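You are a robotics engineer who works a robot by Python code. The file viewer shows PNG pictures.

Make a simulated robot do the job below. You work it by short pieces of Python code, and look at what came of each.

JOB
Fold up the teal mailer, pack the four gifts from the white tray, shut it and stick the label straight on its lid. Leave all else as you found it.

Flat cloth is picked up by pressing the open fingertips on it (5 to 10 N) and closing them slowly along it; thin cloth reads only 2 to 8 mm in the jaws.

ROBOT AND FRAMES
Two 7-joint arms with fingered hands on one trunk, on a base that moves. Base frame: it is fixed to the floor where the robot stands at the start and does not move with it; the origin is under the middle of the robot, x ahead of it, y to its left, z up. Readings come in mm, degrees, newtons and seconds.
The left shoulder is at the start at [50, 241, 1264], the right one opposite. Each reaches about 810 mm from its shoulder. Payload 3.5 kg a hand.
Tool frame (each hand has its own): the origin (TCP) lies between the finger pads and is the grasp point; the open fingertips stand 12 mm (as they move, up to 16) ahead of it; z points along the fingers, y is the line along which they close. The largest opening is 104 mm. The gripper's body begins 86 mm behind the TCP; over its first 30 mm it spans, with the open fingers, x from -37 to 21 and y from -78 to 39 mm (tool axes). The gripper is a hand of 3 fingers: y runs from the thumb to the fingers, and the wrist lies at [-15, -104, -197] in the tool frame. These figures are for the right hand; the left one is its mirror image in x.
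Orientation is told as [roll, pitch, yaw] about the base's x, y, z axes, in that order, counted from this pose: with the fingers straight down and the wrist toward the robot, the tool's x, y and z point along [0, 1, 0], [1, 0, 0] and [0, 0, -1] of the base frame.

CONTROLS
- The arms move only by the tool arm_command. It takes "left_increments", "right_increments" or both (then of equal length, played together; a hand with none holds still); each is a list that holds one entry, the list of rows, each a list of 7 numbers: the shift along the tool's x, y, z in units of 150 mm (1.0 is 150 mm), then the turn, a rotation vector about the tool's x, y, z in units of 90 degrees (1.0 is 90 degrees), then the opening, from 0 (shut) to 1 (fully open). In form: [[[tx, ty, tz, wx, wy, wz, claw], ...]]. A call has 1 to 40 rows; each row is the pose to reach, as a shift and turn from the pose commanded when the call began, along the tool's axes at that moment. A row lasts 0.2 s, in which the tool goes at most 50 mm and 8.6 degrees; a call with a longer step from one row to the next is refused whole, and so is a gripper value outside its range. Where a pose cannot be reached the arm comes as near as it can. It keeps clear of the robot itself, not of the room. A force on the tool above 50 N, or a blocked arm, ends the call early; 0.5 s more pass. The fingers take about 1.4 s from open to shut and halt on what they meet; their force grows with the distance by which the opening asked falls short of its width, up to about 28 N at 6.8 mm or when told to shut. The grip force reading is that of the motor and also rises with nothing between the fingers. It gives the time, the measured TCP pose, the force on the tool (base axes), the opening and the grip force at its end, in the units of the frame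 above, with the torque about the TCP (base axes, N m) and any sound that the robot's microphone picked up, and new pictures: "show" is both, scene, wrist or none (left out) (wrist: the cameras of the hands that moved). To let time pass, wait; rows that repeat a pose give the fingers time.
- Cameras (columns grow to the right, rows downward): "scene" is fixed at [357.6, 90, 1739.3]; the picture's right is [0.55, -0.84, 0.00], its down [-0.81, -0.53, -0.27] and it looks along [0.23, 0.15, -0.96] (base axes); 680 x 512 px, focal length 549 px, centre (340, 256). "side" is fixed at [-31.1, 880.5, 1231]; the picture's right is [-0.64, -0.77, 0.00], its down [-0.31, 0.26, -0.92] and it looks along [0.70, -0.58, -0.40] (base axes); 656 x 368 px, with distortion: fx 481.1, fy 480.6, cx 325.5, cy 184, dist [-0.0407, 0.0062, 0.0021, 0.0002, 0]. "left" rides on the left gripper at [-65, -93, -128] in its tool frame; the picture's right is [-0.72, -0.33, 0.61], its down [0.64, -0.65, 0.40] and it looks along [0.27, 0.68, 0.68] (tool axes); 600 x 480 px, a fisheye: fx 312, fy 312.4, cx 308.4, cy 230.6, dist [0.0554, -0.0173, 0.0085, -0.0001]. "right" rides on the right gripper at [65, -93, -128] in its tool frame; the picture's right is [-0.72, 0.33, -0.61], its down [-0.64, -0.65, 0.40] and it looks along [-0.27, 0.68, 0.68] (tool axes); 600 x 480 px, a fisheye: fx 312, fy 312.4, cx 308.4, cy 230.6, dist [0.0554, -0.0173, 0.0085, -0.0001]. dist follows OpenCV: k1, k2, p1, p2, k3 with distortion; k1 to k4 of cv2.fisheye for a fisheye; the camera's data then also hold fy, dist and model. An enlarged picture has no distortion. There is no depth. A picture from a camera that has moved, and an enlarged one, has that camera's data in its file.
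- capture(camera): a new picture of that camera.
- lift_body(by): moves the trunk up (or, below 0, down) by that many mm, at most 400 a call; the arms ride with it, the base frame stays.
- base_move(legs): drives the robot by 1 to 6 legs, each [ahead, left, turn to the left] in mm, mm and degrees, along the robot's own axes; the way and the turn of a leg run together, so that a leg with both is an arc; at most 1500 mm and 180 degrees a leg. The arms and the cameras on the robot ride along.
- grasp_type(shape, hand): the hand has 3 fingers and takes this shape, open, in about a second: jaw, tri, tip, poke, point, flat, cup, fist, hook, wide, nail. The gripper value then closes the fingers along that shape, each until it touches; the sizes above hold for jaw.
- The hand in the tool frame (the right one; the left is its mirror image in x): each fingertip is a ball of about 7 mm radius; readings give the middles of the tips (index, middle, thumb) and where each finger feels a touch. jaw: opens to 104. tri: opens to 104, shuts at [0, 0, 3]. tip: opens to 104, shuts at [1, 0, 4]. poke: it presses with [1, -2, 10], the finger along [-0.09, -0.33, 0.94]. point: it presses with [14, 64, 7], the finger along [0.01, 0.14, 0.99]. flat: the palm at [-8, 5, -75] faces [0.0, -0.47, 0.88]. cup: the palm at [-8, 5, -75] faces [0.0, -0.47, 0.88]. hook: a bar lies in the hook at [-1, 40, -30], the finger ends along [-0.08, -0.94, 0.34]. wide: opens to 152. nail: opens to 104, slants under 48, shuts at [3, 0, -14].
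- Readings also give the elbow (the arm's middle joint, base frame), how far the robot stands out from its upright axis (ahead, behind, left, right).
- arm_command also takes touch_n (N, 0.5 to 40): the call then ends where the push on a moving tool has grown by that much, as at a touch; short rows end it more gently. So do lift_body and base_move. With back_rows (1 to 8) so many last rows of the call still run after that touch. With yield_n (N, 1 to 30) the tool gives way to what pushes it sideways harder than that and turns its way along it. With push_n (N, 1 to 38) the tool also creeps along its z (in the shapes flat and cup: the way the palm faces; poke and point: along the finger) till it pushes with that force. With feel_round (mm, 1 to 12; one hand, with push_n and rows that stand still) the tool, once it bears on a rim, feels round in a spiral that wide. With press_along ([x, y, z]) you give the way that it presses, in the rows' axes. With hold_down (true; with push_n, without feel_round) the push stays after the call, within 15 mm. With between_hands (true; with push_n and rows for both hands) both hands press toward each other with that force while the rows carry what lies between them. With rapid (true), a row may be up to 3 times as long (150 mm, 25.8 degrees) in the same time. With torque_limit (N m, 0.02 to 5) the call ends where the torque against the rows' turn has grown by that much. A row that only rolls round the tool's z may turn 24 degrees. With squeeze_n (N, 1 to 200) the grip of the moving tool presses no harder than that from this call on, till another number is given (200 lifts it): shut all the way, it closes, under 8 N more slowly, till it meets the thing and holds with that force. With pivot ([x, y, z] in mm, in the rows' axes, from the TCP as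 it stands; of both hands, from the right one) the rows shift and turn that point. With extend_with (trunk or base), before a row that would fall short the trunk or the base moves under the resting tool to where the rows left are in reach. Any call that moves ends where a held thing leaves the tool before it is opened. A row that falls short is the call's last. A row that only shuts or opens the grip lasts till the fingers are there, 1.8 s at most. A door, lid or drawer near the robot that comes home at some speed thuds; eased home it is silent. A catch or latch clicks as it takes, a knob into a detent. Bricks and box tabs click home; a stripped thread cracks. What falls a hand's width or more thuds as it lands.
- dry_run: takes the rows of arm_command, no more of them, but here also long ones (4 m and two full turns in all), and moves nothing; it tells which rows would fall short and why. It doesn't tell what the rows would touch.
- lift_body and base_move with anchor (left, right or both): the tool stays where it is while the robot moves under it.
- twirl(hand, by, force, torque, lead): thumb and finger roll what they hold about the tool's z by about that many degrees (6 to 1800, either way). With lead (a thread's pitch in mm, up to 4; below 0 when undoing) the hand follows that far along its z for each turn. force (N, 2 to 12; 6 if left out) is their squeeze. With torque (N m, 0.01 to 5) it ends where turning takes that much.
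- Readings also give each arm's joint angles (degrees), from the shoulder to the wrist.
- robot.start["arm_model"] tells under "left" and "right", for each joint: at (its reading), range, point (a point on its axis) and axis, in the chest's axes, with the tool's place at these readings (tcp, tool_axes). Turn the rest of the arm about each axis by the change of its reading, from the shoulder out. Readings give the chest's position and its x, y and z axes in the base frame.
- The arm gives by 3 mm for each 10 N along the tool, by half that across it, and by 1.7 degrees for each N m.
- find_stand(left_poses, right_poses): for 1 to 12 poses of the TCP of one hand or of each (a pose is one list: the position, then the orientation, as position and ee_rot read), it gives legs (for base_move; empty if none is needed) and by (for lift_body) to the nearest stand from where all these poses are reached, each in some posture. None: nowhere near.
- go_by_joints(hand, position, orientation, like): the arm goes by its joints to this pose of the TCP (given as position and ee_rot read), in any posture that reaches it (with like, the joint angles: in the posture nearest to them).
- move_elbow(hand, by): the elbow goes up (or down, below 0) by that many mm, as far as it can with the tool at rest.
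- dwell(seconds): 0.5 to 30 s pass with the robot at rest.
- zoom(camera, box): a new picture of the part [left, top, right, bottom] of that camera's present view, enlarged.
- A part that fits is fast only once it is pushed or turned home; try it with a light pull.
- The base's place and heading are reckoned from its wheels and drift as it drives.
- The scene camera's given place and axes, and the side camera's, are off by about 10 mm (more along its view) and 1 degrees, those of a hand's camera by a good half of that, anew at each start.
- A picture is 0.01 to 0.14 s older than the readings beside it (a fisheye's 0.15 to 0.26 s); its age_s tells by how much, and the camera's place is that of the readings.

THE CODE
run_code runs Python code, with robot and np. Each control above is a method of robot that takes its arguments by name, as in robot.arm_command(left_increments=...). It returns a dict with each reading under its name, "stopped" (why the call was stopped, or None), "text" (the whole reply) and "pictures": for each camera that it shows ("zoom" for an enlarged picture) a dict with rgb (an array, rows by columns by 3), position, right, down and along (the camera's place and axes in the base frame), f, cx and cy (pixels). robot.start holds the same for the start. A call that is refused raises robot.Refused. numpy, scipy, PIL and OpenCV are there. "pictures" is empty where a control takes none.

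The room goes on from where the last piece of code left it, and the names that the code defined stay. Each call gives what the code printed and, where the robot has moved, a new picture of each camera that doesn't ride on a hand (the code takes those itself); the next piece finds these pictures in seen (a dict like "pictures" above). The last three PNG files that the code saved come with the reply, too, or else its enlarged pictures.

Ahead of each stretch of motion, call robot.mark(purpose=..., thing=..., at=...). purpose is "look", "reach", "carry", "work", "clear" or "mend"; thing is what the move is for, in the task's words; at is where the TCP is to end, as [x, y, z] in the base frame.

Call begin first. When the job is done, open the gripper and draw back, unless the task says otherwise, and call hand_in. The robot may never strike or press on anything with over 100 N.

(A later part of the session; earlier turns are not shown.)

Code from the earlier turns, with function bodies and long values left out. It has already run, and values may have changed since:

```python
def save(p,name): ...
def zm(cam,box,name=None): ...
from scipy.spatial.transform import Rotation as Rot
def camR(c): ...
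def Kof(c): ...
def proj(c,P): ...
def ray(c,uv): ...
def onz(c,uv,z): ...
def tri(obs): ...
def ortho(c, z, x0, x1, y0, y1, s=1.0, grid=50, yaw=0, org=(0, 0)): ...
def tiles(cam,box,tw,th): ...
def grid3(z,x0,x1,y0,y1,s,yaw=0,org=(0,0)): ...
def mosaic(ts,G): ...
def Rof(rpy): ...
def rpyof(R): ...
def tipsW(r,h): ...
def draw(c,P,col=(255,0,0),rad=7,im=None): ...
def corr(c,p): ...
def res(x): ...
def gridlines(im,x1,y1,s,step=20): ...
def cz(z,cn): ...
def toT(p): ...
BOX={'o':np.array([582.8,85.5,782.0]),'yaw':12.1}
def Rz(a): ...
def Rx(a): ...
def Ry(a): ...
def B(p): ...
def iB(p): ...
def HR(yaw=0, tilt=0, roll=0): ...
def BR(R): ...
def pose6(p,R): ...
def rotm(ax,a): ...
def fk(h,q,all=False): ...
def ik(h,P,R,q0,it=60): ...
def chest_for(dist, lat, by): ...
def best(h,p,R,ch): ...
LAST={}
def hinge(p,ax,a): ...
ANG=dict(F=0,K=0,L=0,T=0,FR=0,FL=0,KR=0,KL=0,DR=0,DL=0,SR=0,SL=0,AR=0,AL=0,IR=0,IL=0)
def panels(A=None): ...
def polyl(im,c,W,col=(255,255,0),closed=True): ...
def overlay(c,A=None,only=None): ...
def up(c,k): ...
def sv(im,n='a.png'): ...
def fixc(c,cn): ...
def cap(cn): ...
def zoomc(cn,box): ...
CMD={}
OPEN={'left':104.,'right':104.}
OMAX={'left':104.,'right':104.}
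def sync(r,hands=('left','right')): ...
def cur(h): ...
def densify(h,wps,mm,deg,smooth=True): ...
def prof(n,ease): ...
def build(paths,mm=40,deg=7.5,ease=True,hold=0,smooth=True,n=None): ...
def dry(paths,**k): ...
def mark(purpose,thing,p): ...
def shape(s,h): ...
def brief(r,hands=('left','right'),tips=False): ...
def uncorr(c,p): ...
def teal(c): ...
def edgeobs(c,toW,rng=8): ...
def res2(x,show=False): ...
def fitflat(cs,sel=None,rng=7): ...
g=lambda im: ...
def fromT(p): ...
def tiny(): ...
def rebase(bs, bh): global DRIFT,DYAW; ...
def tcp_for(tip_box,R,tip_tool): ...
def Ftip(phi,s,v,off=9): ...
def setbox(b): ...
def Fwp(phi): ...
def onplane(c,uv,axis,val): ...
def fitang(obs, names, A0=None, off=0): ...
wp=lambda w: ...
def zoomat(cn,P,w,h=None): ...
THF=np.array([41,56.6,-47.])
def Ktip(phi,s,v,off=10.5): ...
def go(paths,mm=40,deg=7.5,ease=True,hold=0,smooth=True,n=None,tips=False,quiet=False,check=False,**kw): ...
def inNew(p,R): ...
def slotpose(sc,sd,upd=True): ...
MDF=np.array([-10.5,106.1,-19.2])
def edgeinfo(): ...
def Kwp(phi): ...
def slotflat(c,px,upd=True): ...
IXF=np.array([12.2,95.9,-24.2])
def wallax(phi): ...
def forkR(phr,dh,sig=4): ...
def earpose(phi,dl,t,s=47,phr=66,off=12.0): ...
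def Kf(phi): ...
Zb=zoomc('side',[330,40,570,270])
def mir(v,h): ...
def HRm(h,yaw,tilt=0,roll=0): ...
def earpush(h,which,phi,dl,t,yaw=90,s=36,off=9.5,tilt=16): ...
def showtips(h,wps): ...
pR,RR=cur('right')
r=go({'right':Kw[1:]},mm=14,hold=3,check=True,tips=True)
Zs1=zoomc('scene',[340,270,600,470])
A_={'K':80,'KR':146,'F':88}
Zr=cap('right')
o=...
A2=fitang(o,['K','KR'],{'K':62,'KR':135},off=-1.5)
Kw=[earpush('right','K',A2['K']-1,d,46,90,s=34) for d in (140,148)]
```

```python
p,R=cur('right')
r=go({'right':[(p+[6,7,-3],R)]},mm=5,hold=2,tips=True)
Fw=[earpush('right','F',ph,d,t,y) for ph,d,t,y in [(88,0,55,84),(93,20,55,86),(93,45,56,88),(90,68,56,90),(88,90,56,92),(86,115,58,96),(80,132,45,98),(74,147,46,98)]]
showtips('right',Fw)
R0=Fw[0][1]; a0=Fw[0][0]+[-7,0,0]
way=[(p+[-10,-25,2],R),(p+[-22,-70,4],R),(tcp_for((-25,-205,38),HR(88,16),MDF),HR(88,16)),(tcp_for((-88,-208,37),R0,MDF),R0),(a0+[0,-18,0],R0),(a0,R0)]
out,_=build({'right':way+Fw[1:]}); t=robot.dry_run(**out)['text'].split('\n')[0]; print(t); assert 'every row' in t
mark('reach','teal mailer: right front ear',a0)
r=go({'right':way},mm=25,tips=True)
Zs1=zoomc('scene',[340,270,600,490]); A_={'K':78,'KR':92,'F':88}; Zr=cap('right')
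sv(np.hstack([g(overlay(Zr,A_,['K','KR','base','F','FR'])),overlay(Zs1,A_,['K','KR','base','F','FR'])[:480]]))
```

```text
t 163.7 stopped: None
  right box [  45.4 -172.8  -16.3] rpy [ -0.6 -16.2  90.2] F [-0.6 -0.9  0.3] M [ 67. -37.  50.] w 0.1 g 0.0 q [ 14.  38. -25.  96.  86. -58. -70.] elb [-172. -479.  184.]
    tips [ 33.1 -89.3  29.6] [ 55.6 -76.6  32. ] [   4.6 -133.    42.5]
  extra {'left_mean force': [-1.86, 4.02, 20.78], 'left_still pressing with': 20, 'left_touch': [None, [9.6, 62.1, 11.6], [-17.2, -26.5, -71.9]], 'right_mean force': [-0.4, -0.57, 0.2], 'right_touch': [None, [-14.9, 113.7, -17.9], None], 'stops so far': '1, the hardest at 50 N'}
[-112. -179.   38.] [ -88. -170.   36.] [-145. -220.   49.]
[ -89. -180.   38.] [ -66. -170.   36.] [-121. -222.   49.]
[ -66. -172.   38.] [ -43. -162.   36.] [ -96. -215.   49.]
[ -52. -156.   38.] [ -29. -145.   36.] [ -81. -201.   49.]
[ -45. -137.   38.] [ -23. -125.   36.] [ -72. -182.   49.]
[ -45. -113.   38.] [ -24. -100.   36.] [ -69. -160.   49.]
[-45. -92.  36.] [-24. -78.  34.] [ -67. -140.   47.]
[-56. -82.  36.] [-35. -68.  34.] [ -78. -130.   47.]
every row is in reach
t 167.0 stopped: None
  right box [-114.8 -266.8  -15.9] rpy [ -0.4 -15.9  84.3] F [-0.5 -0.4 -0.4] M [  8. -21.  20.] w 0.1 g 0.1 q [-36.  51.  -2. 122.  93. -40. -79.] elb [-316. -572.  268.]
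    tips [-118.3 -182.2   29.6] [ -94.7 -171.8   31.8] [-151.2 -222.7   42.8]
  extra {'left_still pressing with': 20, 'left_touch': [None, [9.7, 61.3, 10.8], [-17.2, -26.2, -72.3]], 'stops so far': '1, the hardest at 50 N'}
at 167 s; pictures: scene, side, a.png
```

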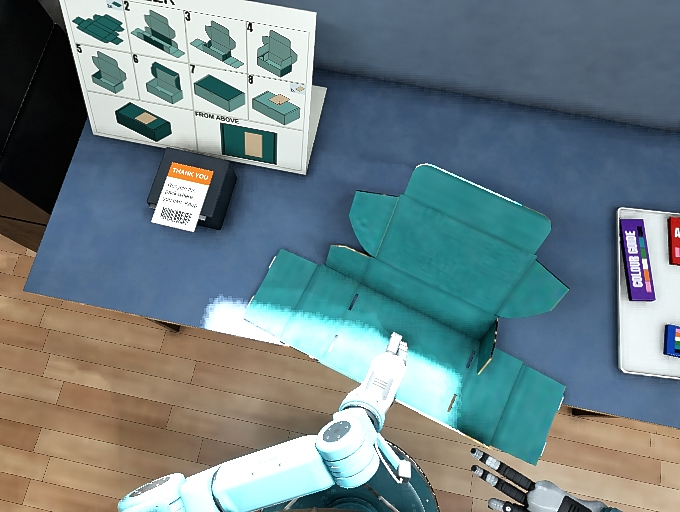

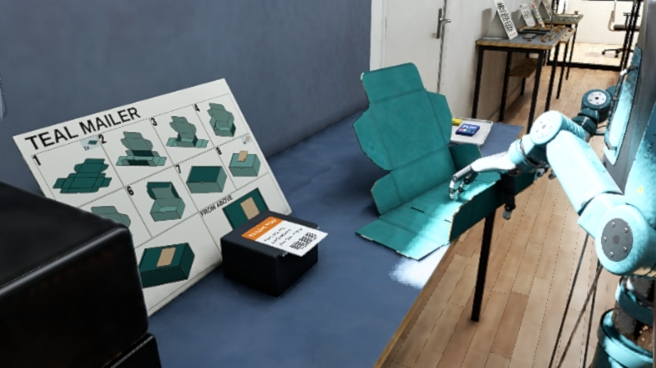

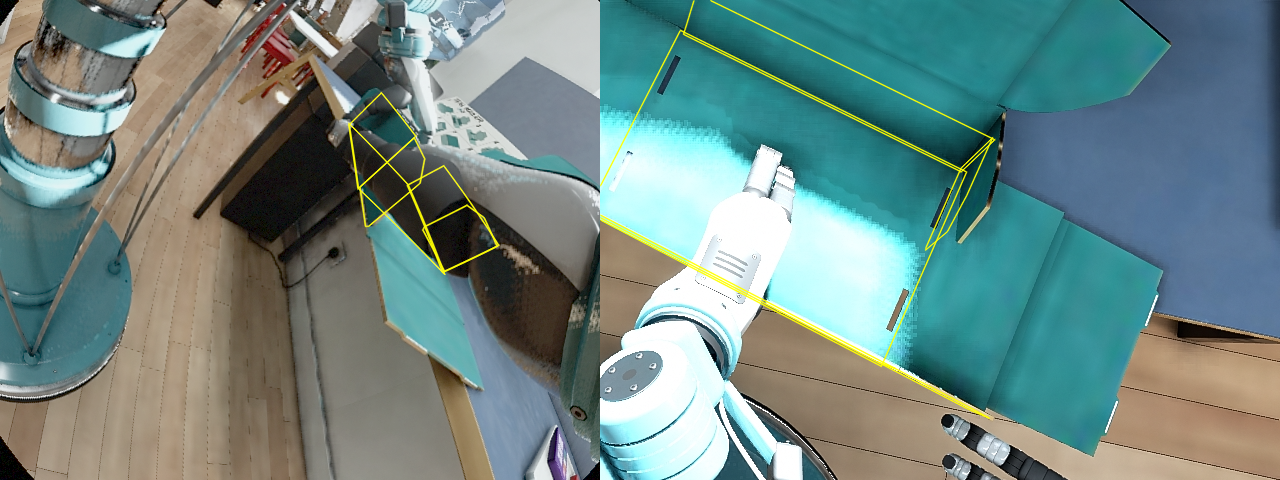

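```python
o=[(Zs1,(404,111),'KR',(149.5,-115.5)),(Zs1,(390,207),'KR',(134,-187)),(Zs1,(359,243),'KR',(83,-187)),(Zs1,(570,44),'DR',(271.5,-173))]
A2=fitang(o,['K','KR'],{'K':62,'KR':85},off=-1.5); A2['F']=88
Zb=zoomc('side',[330,40,570,270]); sv(np.vstack([overlay(Zs1,A2)[:400],np.pad(overlay(Zb,A2),((0,0),(0,24),(0,0)))]))
```

```text
{'K': np.float64(59.8), 'KR': np.float64(80.2)} res 1.9
at 169 s; pictures: a.png
```

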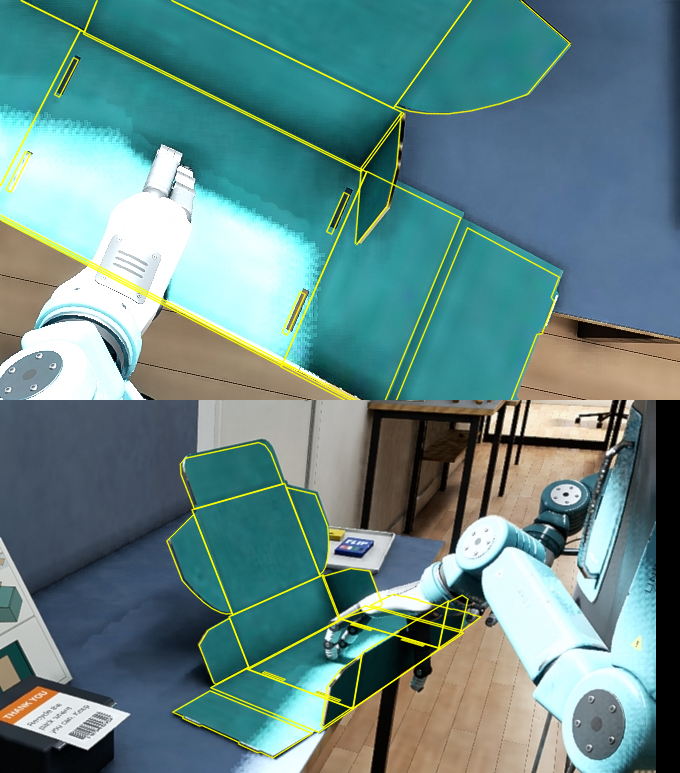

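```python
BOX['o']=B((1.5,0,0))
Fw=[earpush('right','F',ph,d,t,y) for ph,d,t,y in [(90,3,55,84),(93,20,55,86),(93,45,56,88),(90,68,56,90),(88,90,56,93),(87,115,58,98),(87,135,48,103),(86,148,50,107),(86,159,52,110)]]
mark('work','teal mailer: fold the right front ear in',Fw[-1][0])
r=go({'right':Fw},mm=14,hold=4,check=True,tips=True); brief(r,['left'])
Zs1=zoomc('scene',[340,270,600,490]); A_={'K':60,'KR':80,'F':87,'FR':158}; Zr=cap('right')
sv(np.hstack([g(overlay(Zr,A_,['base','F','FR'])),overlay(Zs1,A_,['K','KR','base','F','FR'])[:480]]))
```

```text
t 173.7 stopped: None
  right box [ -12.1 -148.6  -17.7] rpy [ -0.6 -15.9 110.2] F [ 1.8 -0.7 -0.7] M [-11.  -9. -60.] w 96.0 g 0.1 q [ 17.  36. -31.  97.  88. -70. -79.] elb [-160. -467.  184.]
    tips [-53.3 -72.4  37.5] [-34.6 -54.7  30.9] [ -64.2 -124.9   40.9]
  extra {'left_mean force': [-1.48, 3.76, 20.09], 'left_still pressing with': 20, 'left_touch': [None, [10.2, 62.1, 11.4], [-16.3, -24.7, -72.6]], 'right_mean force': [0.78, -0.32, -0.36], 'right_touch': [[16.5, 104.6, -27.4], None, None], 'stops so far': '1, the hardest at 50 N'}
t 173.7 stopped: None
  left box [-50.    5.3   4.5] rpy [ 0.1 -6.6  1.8] F [-0.8  3.7 20.8] M [  210. -1288.   230.] w 93.7 g 0.1 q [  8.  15. -55. 120. -21. -77.  46.] elb [-373.  205.  130.]
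  extra {'left_mean force': [-1.48, 3.76, 20.09], 'left_still pressing with': 20, 'left_touch': [None, [10.2, 62.1, 11.4], [-16.3, -24.7, -72.6]], 'right_mean force': [0.78, -0.32, -0.36], 'right_touch': [[16.5, 104.6, -27.4], None, None], 'stops so far': '1, the hardest at 50 N'}
at 174 s; pictures: scene, side, a.png
```

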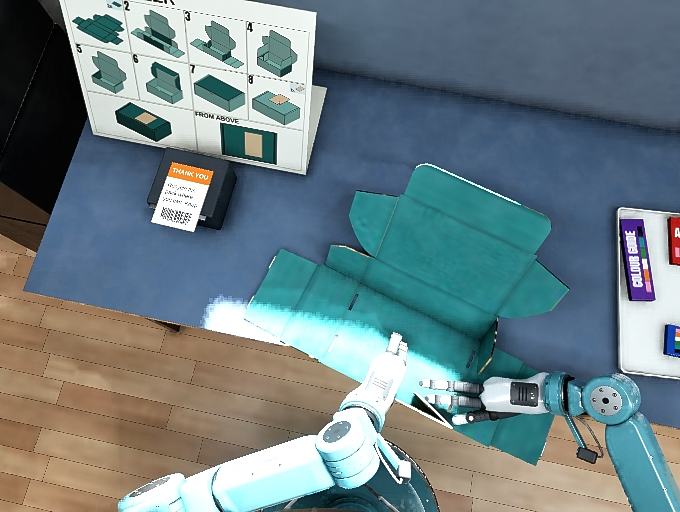

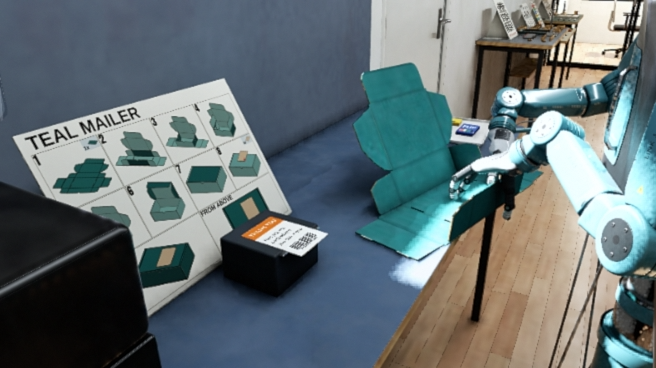

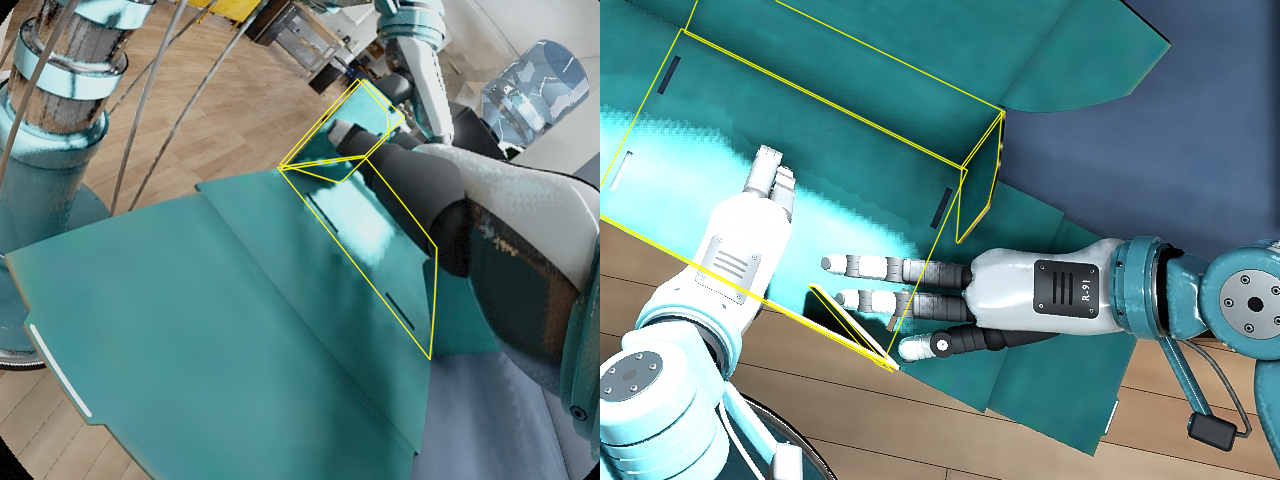

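```python
FJ=np.array([-2.5,58.5,3.3])   # mean of the two finger tips, jaw open (right hand)
def sidepose(h,tipv,tipw,tilt,op=104,u=0,yaw=90):
    sg=-1 if h=='right' else 1; R=HRm(h,yaw,tilt); f=mir(FJ,h)*1.0; f[1]=op/2+6.5
    return (np.array([u,sg*tipv,tipw])-R@f,R,op)
def outer(h,al,u=0):
    a=np.radians(al); r_=np.interp(al,[0,45,90],[143,141,139]); off=np.interp(al,[0,25,60,90],[28,17,11.5,11])
    return sidepose(h,119+r_*np.cos(a)+off*np.sin(a),-1.5+r_*np.sin(a)-off*np.cos(a),np.interp(al,[0,50,90],[40,38,30]),u=u)
def inner(h,be,u=0,r_=57):
    b_=np.radians(be); a1=np.radians(min(be,85)*0.9); cv=119-7*np.sin(a1); cw=73.5+7*np.cos(a1)
    r_=np.interp(be,[0,90,180],[58,55,50]); off=np.interp(be,[0,90,130,180],[11,11,9.5,8.5])
    tv=cv-r_*np.sin(b_)+off*np.cos(b_); tw=cw+r_*np.cos(b_)+off*np.sin(b_)
    tilt=np.interp(be,[0,45,90,115],[30,22,10,0]); op=np.interp(be,[0,50,90],[104,104,74]) if be<=90 else min(74,max(0,121.5-tv-7))
    return sidepose(h,tv,tw,tilt,op,u)
back=[earpush('right','F',87,d,t,y) for d,t,y in [(135,48,103),(112,58,98),(85,58,93)]]
pw=(np.array([-25,-400,30.]),HR(90,25))
mark('clear','teal mailer: right front ear',pw[0])
r=go({'right':back+[(back[-1][0]+[0,-50,10],back[-1][1]),pw]},mm=28,check=True,quiet=True)
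shape('jaw','right')
w0=[sidepose('right',295,5,38,u=-5),sidepose('right',290,-32,40,u=-5),outer('right',0,-5)]
out,_=build({'right':w0+[outer('right',a,-3) for a in (15,30,45,60,75,90)]+[inner('right',b_) for b_ in (20,45,70,90,115,135,155,175)]}); print(robot.dry_run(**out)['text'].split('\n')[0])
Zs1=zoomc('scene',[340,270,600,490]); A_={'K':60,'KR':80,'F':87,'FR':88}; Zr=cap('right')
sv(np.hstack([g(overlay(Zr,A_,['base','F','FR','KR','IR'])),overlay(Zs1,A_,['K','KR','base','F','FR','IR'])[:480]]))
```

```text
t 177.8 stopped: None
  right box [ -23.6 -399.8   28.9] rpy [ -0.7 -25.1  90.3] F [-0.2  0.   0.9] M [ -3. -30.  20.] w 97.4 g 0.0 q [ -25.   56.   13.   90.  125.  -75. -106.] elb [-269. -584.  274.]
  extra {'left_still pressing with': 20, 'left_touch': [None, [9.0, 61.8, 11.5], [-16.8, -25.7, -71.6]], 'stops so far': '1, the hardest at 50 N'}
[[6.4, 60.2, 1.5], [-11.3, 62.6, 4.3], [10.6, -51.2, 3.6]]
every row is in reach
at 178 s; pictures: scene, side, a.png
```

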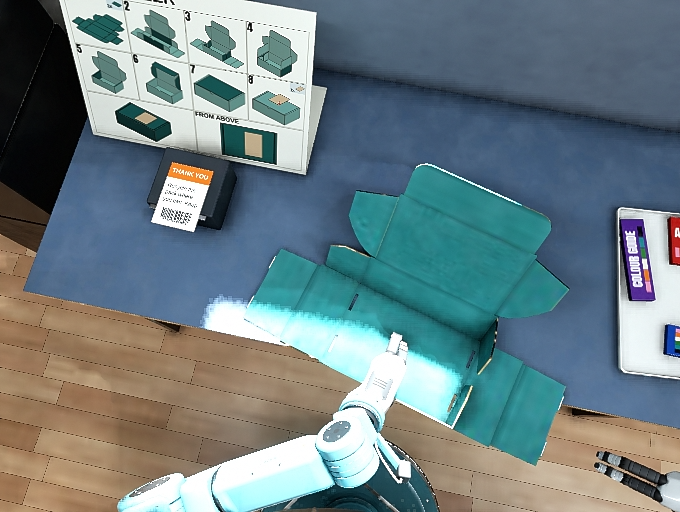

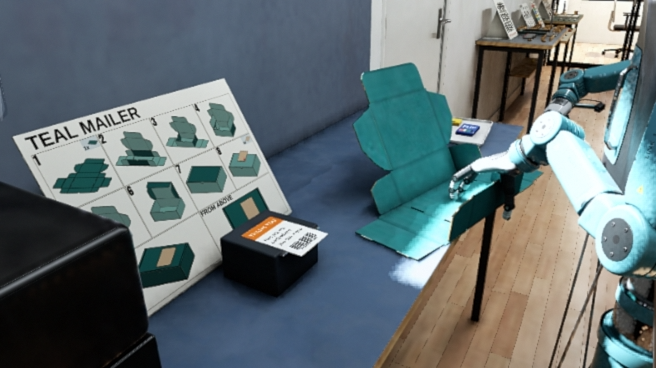

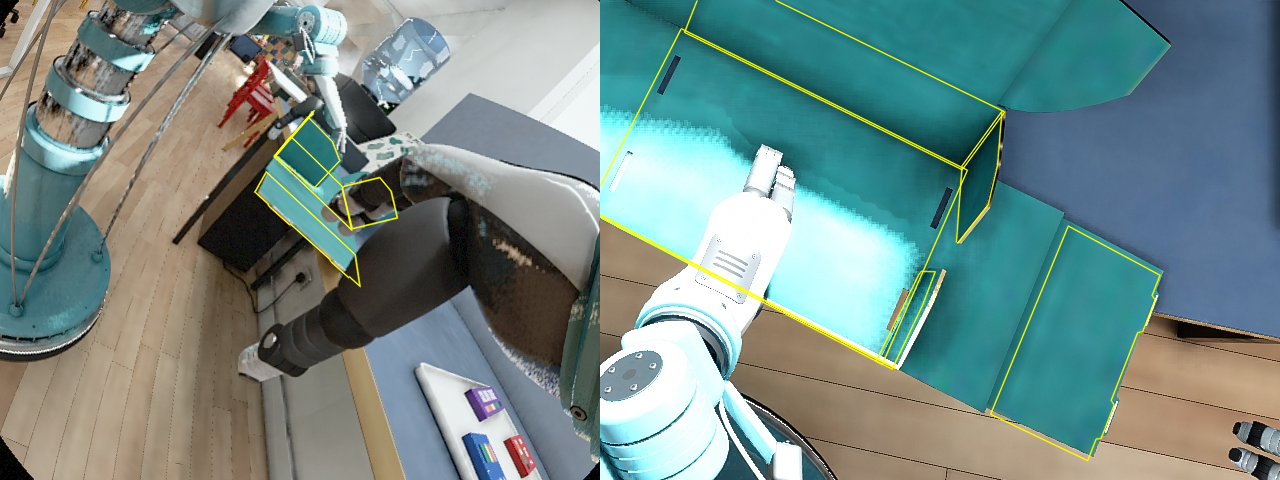

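```python
import inspect
print(ANG); edgeinfo()
A=dict(ANG); A.update(F=87,K=75,FR=86,KR=80)
cs=zoomat('scene',B([60,-60,20]),330); sv(overlay(cs,A),'a.png')
cd=zoomat('side',B([40,-40,40]),260); sv(overlay(cd,A),'b.png')
cr=cap('right'); sv(up(g(cr['rgb']),2) if False else overlay(cr,A),'c.png')
print(FJ)
```

```text
{'F': 80, 'K': 0, 'L': 0, 'T': 0, 'FR': 0, 'FL': 0, 'KR': 0, 'KL': 0, 'DR': 0, 'DL': 0, 'SR': 0, 'SL': 0, 'AR': 0, 'AL': 0, 'IR': 0, 'IL': 0}
{'o': array([495. ,  50.8, 783. ]), 'yaw': np.float64(5.855929264063229)} rel table -15.3 edge u at v=273,0,-273 [-105.7, -30.9, 44.0]
[-2.5 58.5  3.3]
at 181 s; pictures: a.png, b.png, c.png
```

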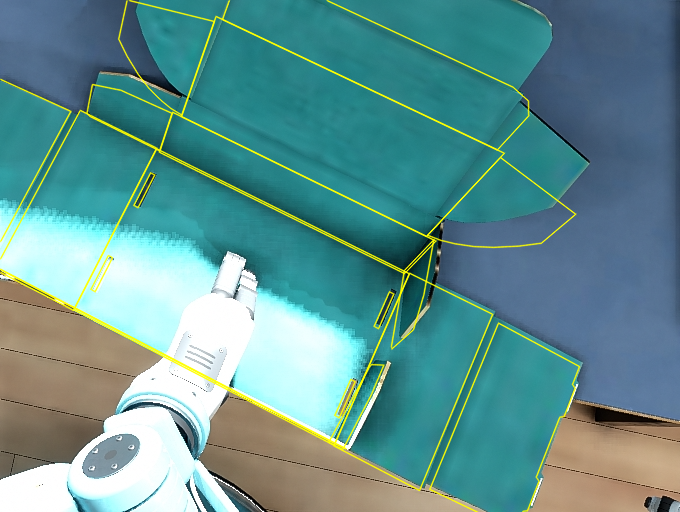

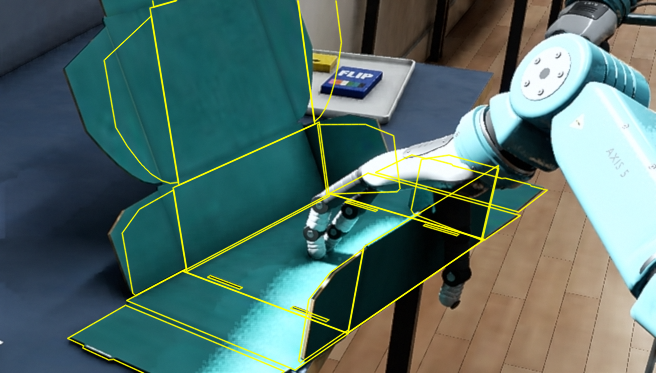

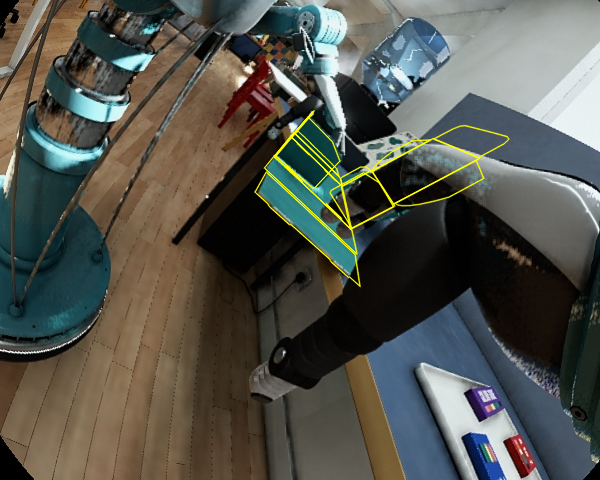

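```python
w0=[sidepose('right',295,5,38,u=-5),sidepose('right',290,-32,40,u=-5),outer('right',0,-5)]
print(cur('right')[0],[w[0].round() for w in w0])
mark('reach','right side wall of the mailer',w0[-1][0])
r=go({'right':w0},mm=35,check=True,tips=True)
A.update(K=62)
cs=zoomat('scene',B([20,-160,20]),260); sv(overlay(cs,A),'a.png')
cd=zoomat('side',B([0,-150,40]),200); sv(overlay(cd,A),'b.png')
cr=cap('right'); sv(overlay(cr,A),'c.png')
```

```text
[ -25. -400.   30.] [array([  -8., -343.,  -28.]), array([  -8., -337.,  -67.]), array([  -8., -309.,  -65.])]
t 183.2 stopped: None
  right box [  -4.8 -311.1  -67.3] rpy [ -0.7 -40.1  90.6] F [-0.2 -1.2  0.5] M [42. 16. 10.] w 101.8 g 0.1 q [   3.   36.   -6.   59.  121.  -85. -122.] elb [-213. -490.  180.]
    tips [ -11.7 -265.1  -32.6] [   5.5 -263.6  -32.4] [  -3.9 -354.8 -107.3]
  extra {'left_still pressing with': 20, 'left_touch': [None, [10.0, 61.7, 10.5], [-17.1, -24.8, -71.4]], 'stops so far': '1, the hardest at 50 N'}
at 184 s; pictures: scene, side, a.png, b.png, c.png
```

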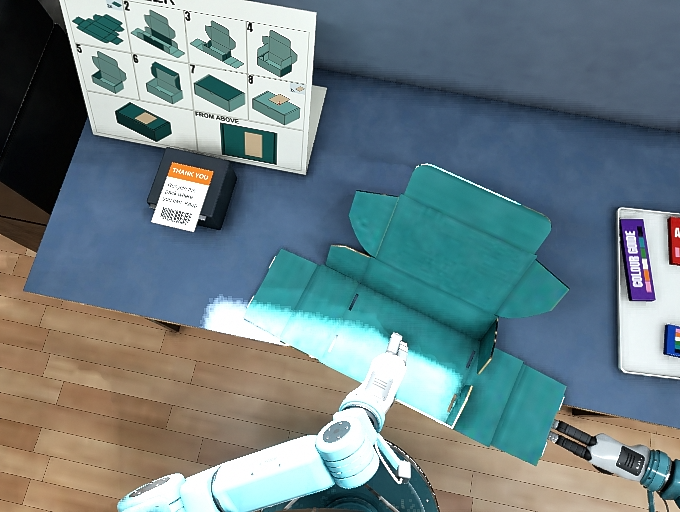

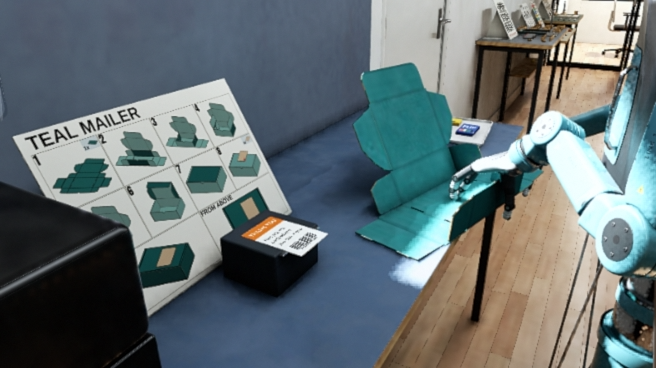

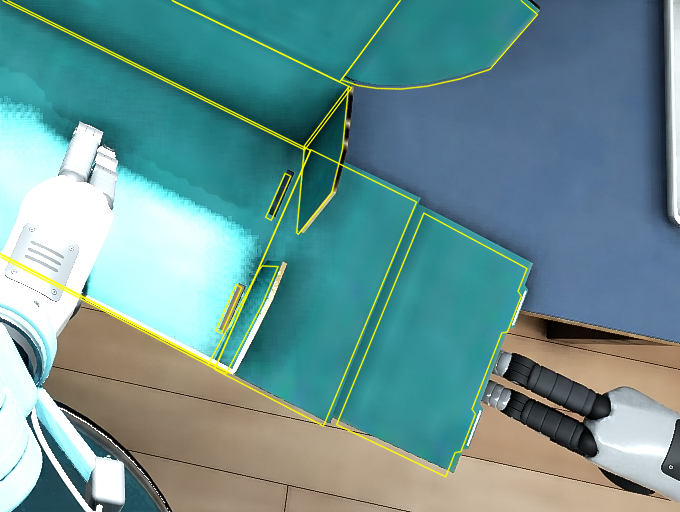

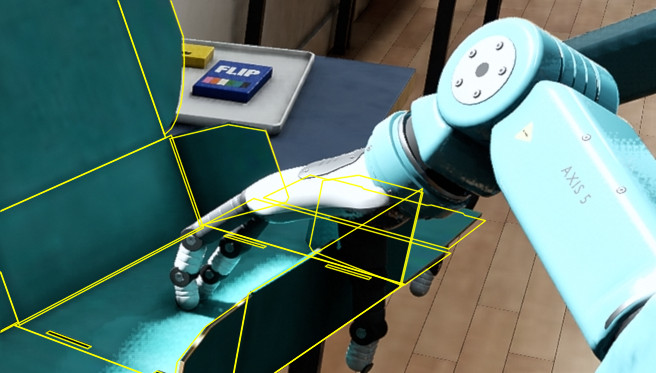

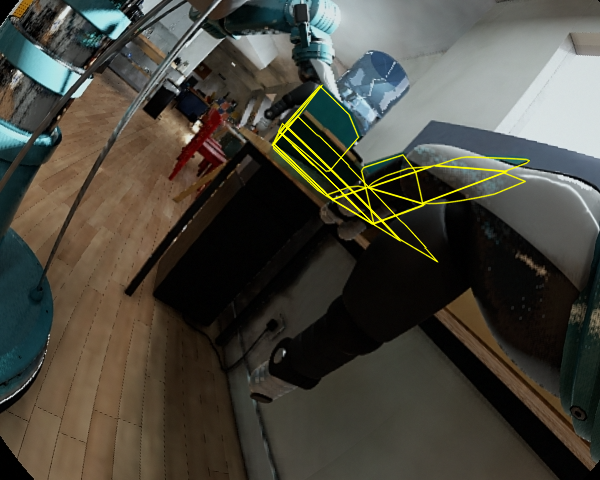

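```python
w1=[outer('right',a,-3) for a in (15,30,45,60,75,90)]
mark('work','right side wall of the mailer',w1[-1][0])
r=go({'right':w1},mm=22,check=True,tips=True)
A.update(SR=90,FR=90,KR=90)
cs=zoomat('scene',B([20,-130,60]),220); sv(overlay(cs,A),'a.png')
cd=zoomat('side',B([0,-120,70]),160); sv(overlay(cd,A),'b.png')
cl=cap('left'); sv(g(cl['rgb']),'c.png')
```

```text
t 187.7 stopped: None
  right box [  -4.3 -184.8  109.1] rpy [ -0.6 -29.9  90.3] F [ 0.3 -0.7  0.3] M [ 18. -22.  10.] w 101.8 g 0.1 q [ -0.  52. -12. 119. 106. -52. -68.] elb [-208. -547.  232.]
    tips [ -10.9 -133.3  135.1] [   6.3 -132.   135.1] [  -3.5 -234.9   77.5]
  extra {'left_still pressing with': 20, 'left_touch': [None, [10.8, 62.2, 10.9], [-17.4, -24.8, -71.7]], 'right_touch': [[9.7, 64.9, 7.7], [-10.5, 65.3, 8.6], None], 'stops so far': '1, the hardest at 50 N'}
at 189 s; pictures: scene, side, a.png, b.png, c.png
```

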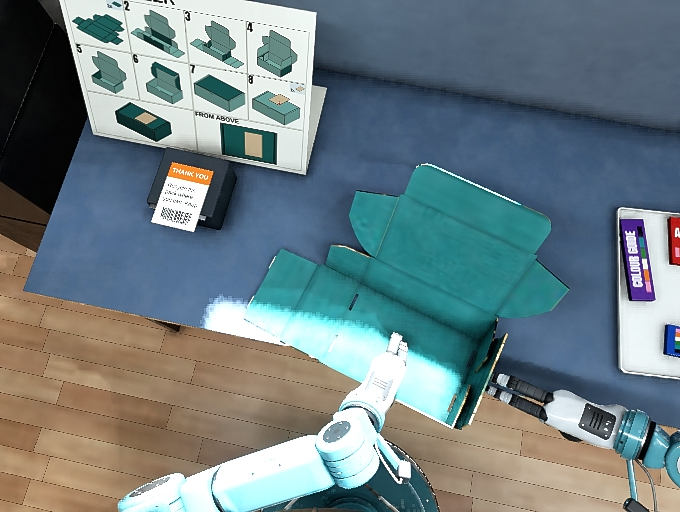

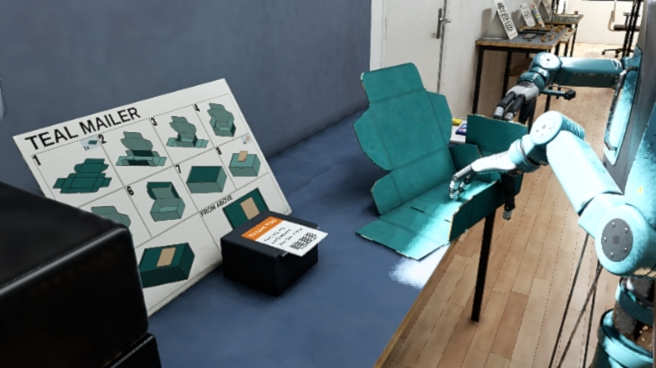

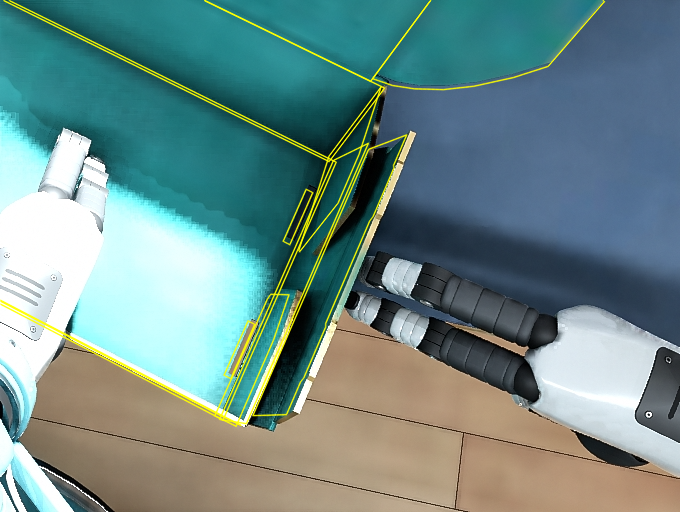

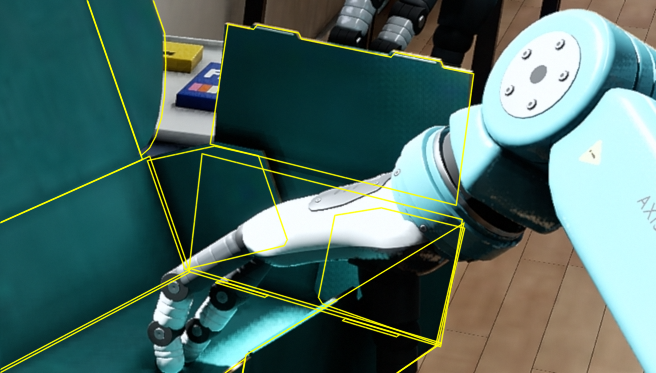

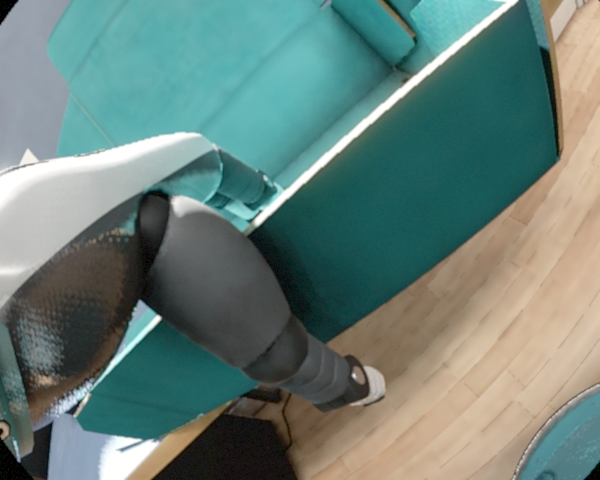

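```python
cs=zoomat('scene',B([10,-125,70]),120,120); sv(g(cs['rgb']),'a.png')
A.update(SR=83,AR=12,FR=87,KR=83)
im=overlay(dict(cs,rgb=g(cs['rgb'])),A); sv(im,'b.png')
cd=zoomat('side',B([30,-120,70]),110); sv(overlay(dict(cd,rgb=g(cd['rgb'])),A),'c.png')
```

```text
at 192 s; pictures: a.png, b.png, c.png
```

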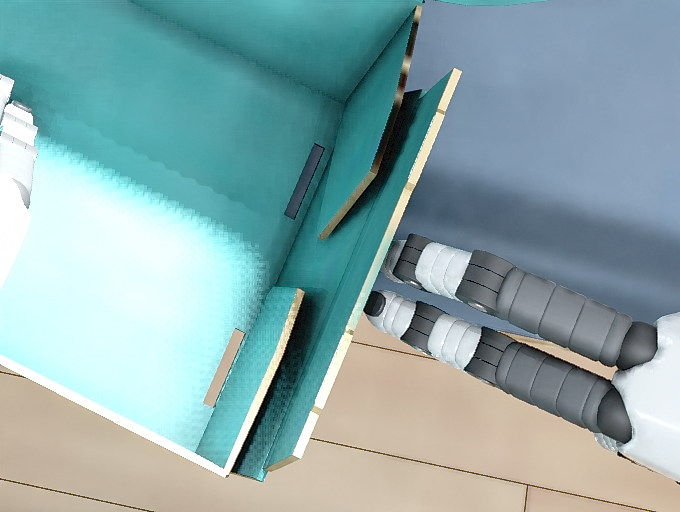

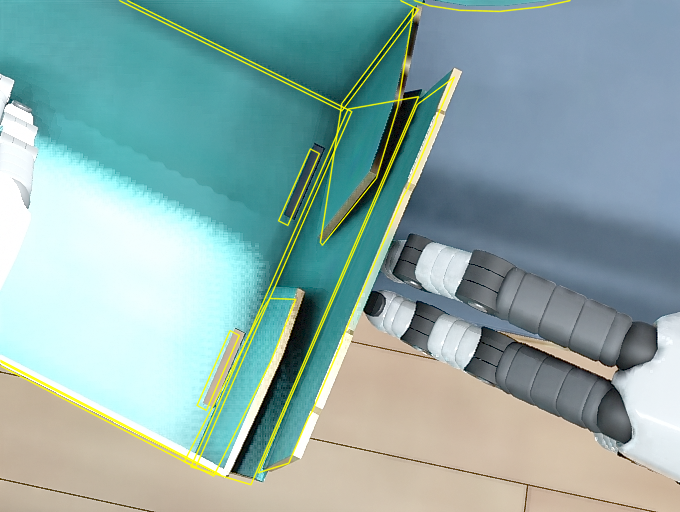

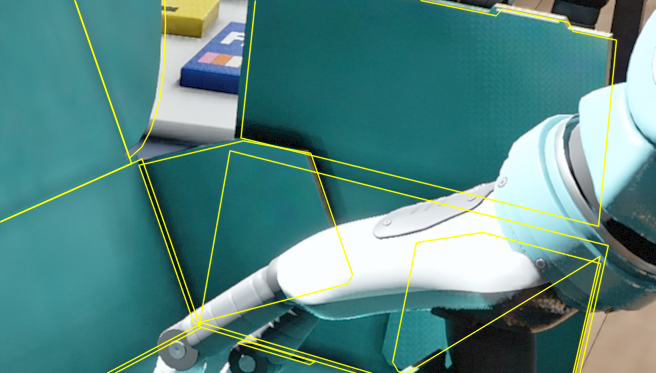

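```python
w2=[inner('right',b,-3) for b in (20,45,70,85)]
print([(w[0].round(),w[2]) for w in w2])
mark('work','right side wall of the mailer',w2[-1][0])
r=go({'right':w2},mm=14,deg=5,check=True,tips=True)
A.update(SR=90,AR=70,IR=15,FR=90,KR=90,K=80)
cs=zoomat('scene',B([30,-110,70]),170,150); sv(overlay(dict(cs,rgb=g(cs['rgb'])),A),'a.png')
cd=zoomat('side',B([30,-110,70]),130); sv(g(cd['rgb']),'b.png')
cl=cap('left'); sv(g(cl['rgb']),'c.png')
```

```text
[(array([  -6., -161.,  115.]), np.float64(104.0)), (array([  -6., -138.,  108.]), np.float64(104.0)), (array([  -6., -114.,   96.]), np.float64(89.0)), (array([  -6., -103.,   85.]), np.float64(77.75))]
t 194.0 stopped: None
  right box [  -4.7 -105.2   89.5] rpy [ -0.6 -12.4  90.2] F [-1.  -2.9  8.3] M [379. -29. -10.] w 57.7 g 0.0 q [ 24.  42. -36. 122.  68. -61. -31.] elb [-135. -482.  207.]
    tips [-10.4 -68.   94.9] [  5.4 -70.1  94.5] [  -4.5 -141.5   78.4]
  extra {'left_still pressing with': 20, 'left_touch': [None, [11.3, 61.7, 10.9], [-16.6, -26.3, -72.9]], 'right_touch': [[10.2, 41.3, 10.7], [-7.7, 34.7, 10.8], None], 'stops so far': '1, the hardest at 50 N'}
at 195 s; pictures: scene, side, a.png, b.png, c.png
```

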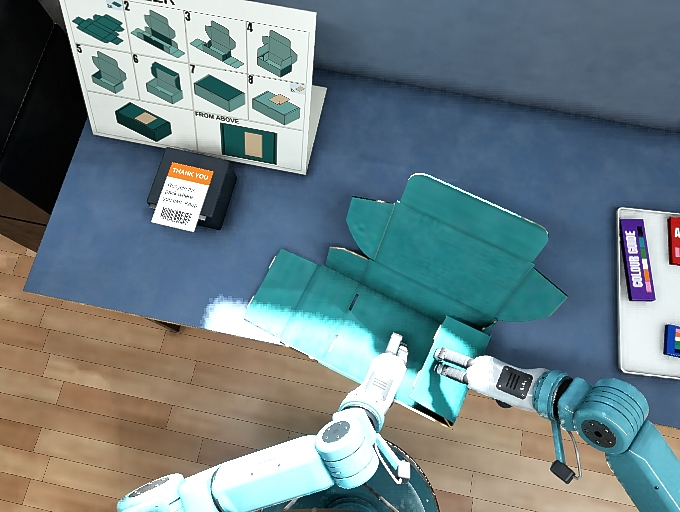

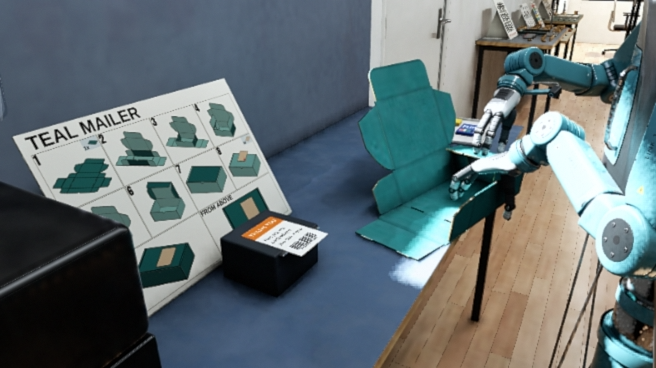

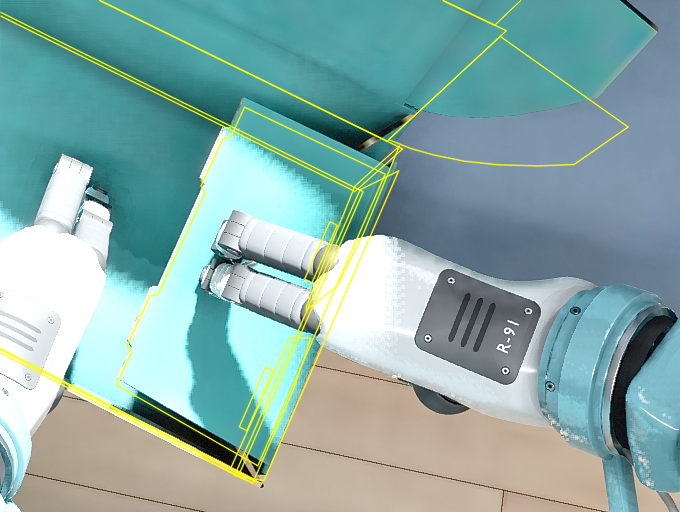

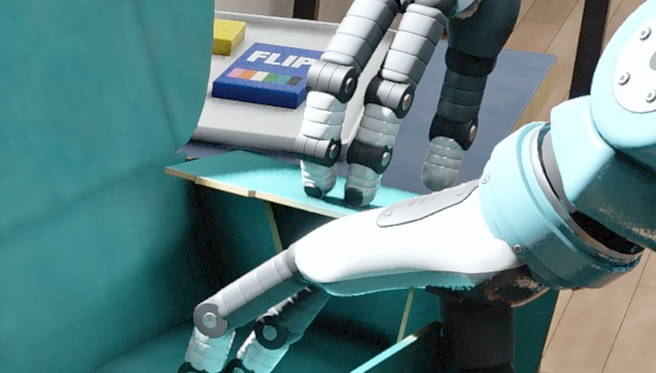

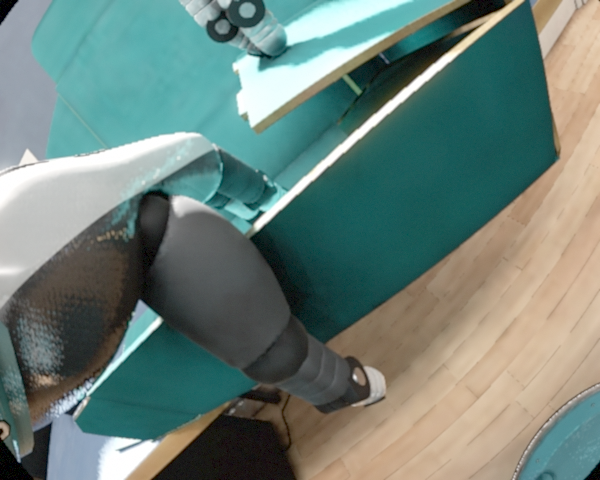

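```python
A.update(SR=89,AR=68,IR=10,FR=90,KR=108,K=69)
cs=zoomat('scene',B([130,20,150]),300); sv(overlay(dict(cs,rgb=g(cs['rgb'])),A),'a.png')
cd=zoomat('side',B([110,40,130]),280); sv(overlay(dict(cd,rgb=g(cd['rgb'])),A),'b.png')
cr=cap('right'); sv(g(cr['rgb']),'c.png')
```

```text
at 198 s; pictures: a.png, b.png, c.png
```

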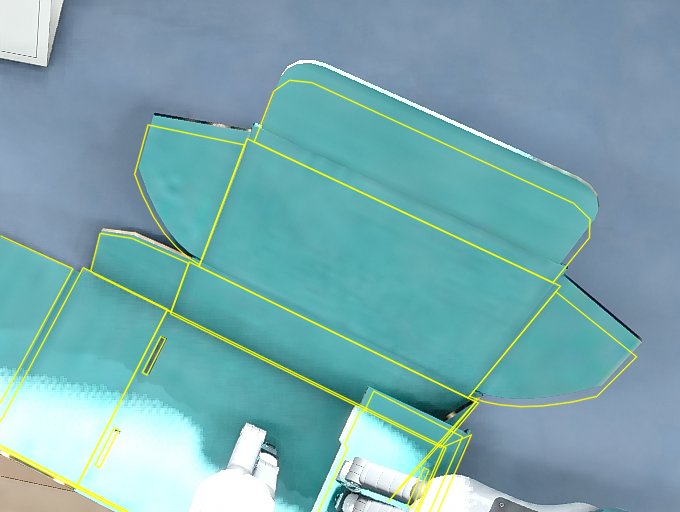

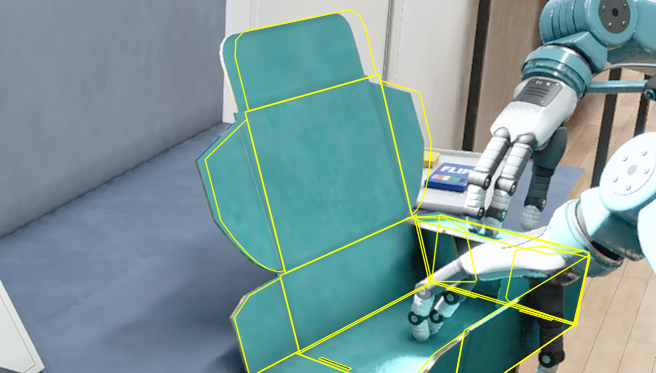

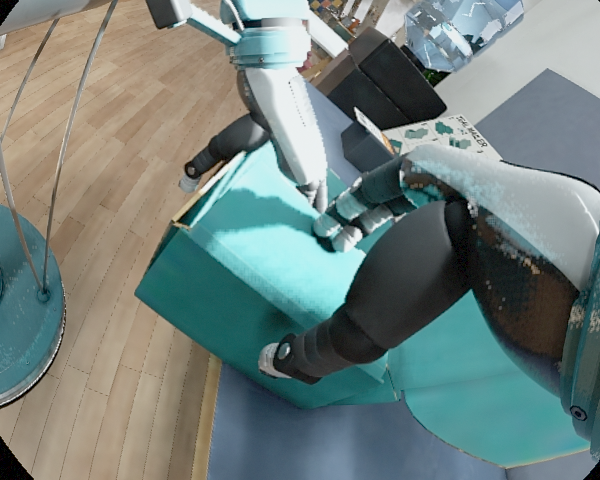

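```python
def lidpt(K,s,v,n=0):
    k=np.radians(K); return np.array([77.5+s*np.cos(k)+n*np.sin(k),v,-1.5+s*np.sin(k)-n*np.cos(k)])
p0,R0=cur('left'); print(p0,rpyof(R0))
wl=[(p0+[0,3,40],R0,104),(np.array([-42,35,112]),HR(0,3),100),(np.array([25,115,190]),HR(0,-4),85),(np.array([105,148,228]),HR(0,-10),70),(lidpt(66,232,150),HR(0,-12),64)]
dry({'left':wl+[(lidpt(66,175,150),HR(0,-12),40),(lidpt(77,175,150),HR(0,-3),40),(lidpt(89,175,150),HR(0,6),40)]})
```

```text
[-54.6   3.6   6. ] [-0.2 -6.2  1.5]
16 rows: every row is in reach
left fingertips at the last pose, as now bent (base frame): [[628.0, 209.0, 936.0], [627.0, 226.0, 935.0], [514.0, 203.0, 932.0]]
at 200 s; pictures: scene, side
```

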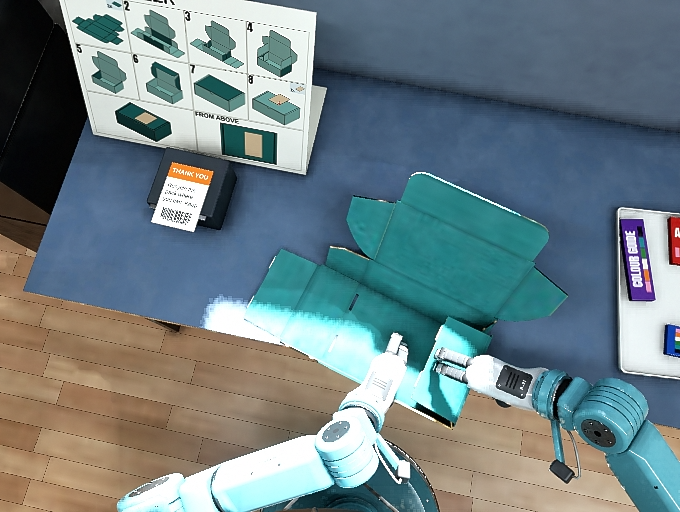

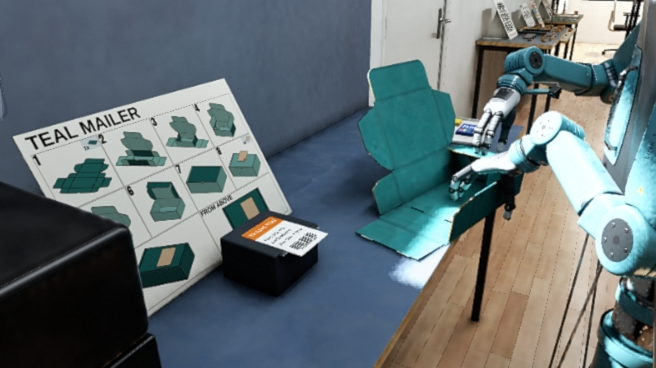

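```python
import re,json
def truecmd(h,L=1.3):
    def tips(row):
        t=robot.dry_run(**{h+'_increments':[[row+[OPEN[h]/OMAX[h]]]]})['text']
        s=[l for l in t.split('\n') if l.startswith(h+' fingertips at')][0]
        return np.array(json.loads(s.split(': ',1)[1])),('every row' in t)
    t0,_=tips([0,0,0,0,0,0]); ax=[]; sh=[]
    for d in ([L,0,-L],[-L,0,-L],[0,L*.6,-L],[0,0,-L]):
        t,ok=tips(list(d)+[0,0,0])
        if ok: ax.append((t-t0).mean(0)); sh.append(np.array(d)*150)
    R=Rot.align_vectors(np.array(ax),np.array(sh))[0].as_matrix()
    r=LAST['r']; Rm=Rof(r[h+'_ee_rot']); tt=(np.array(tipsW(r,h))-np.array(r[h+'_position']))@Rm
    p=(t0-tt@R.T).mean(0); print(h,len(ax),'true cmd',iB(p).round(1),rpyof(Rz(-BOX['yaw'])@R),'was',cur(h)[0],rpyof(cur(h)[1])); return p,R
CMD['left']=truecmd('left')
print(truecmd('right'))
```

```text
left 1 true cmd [-19.6  10.1 -25.7] [  -5.3  -58.4 -168.6] was [-54.6   3.6   6. ] [-0.2 -6.2  1.5]
right 3 true cmd [  -5.7 -101.1   83.5] [ -0.4 -11.3  90.2] was [  -5.5 -103.3   85.2] [ -0.  -11.3  90. ]
(array([499.6, -50.4, 866.5]), array([[-1. , -0.1, -0. ],
       [-0.1,  1. ,  0.2],
       [-0. ,  0.2, -1. ]]))
at 203 s; pictures: scene, side
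```

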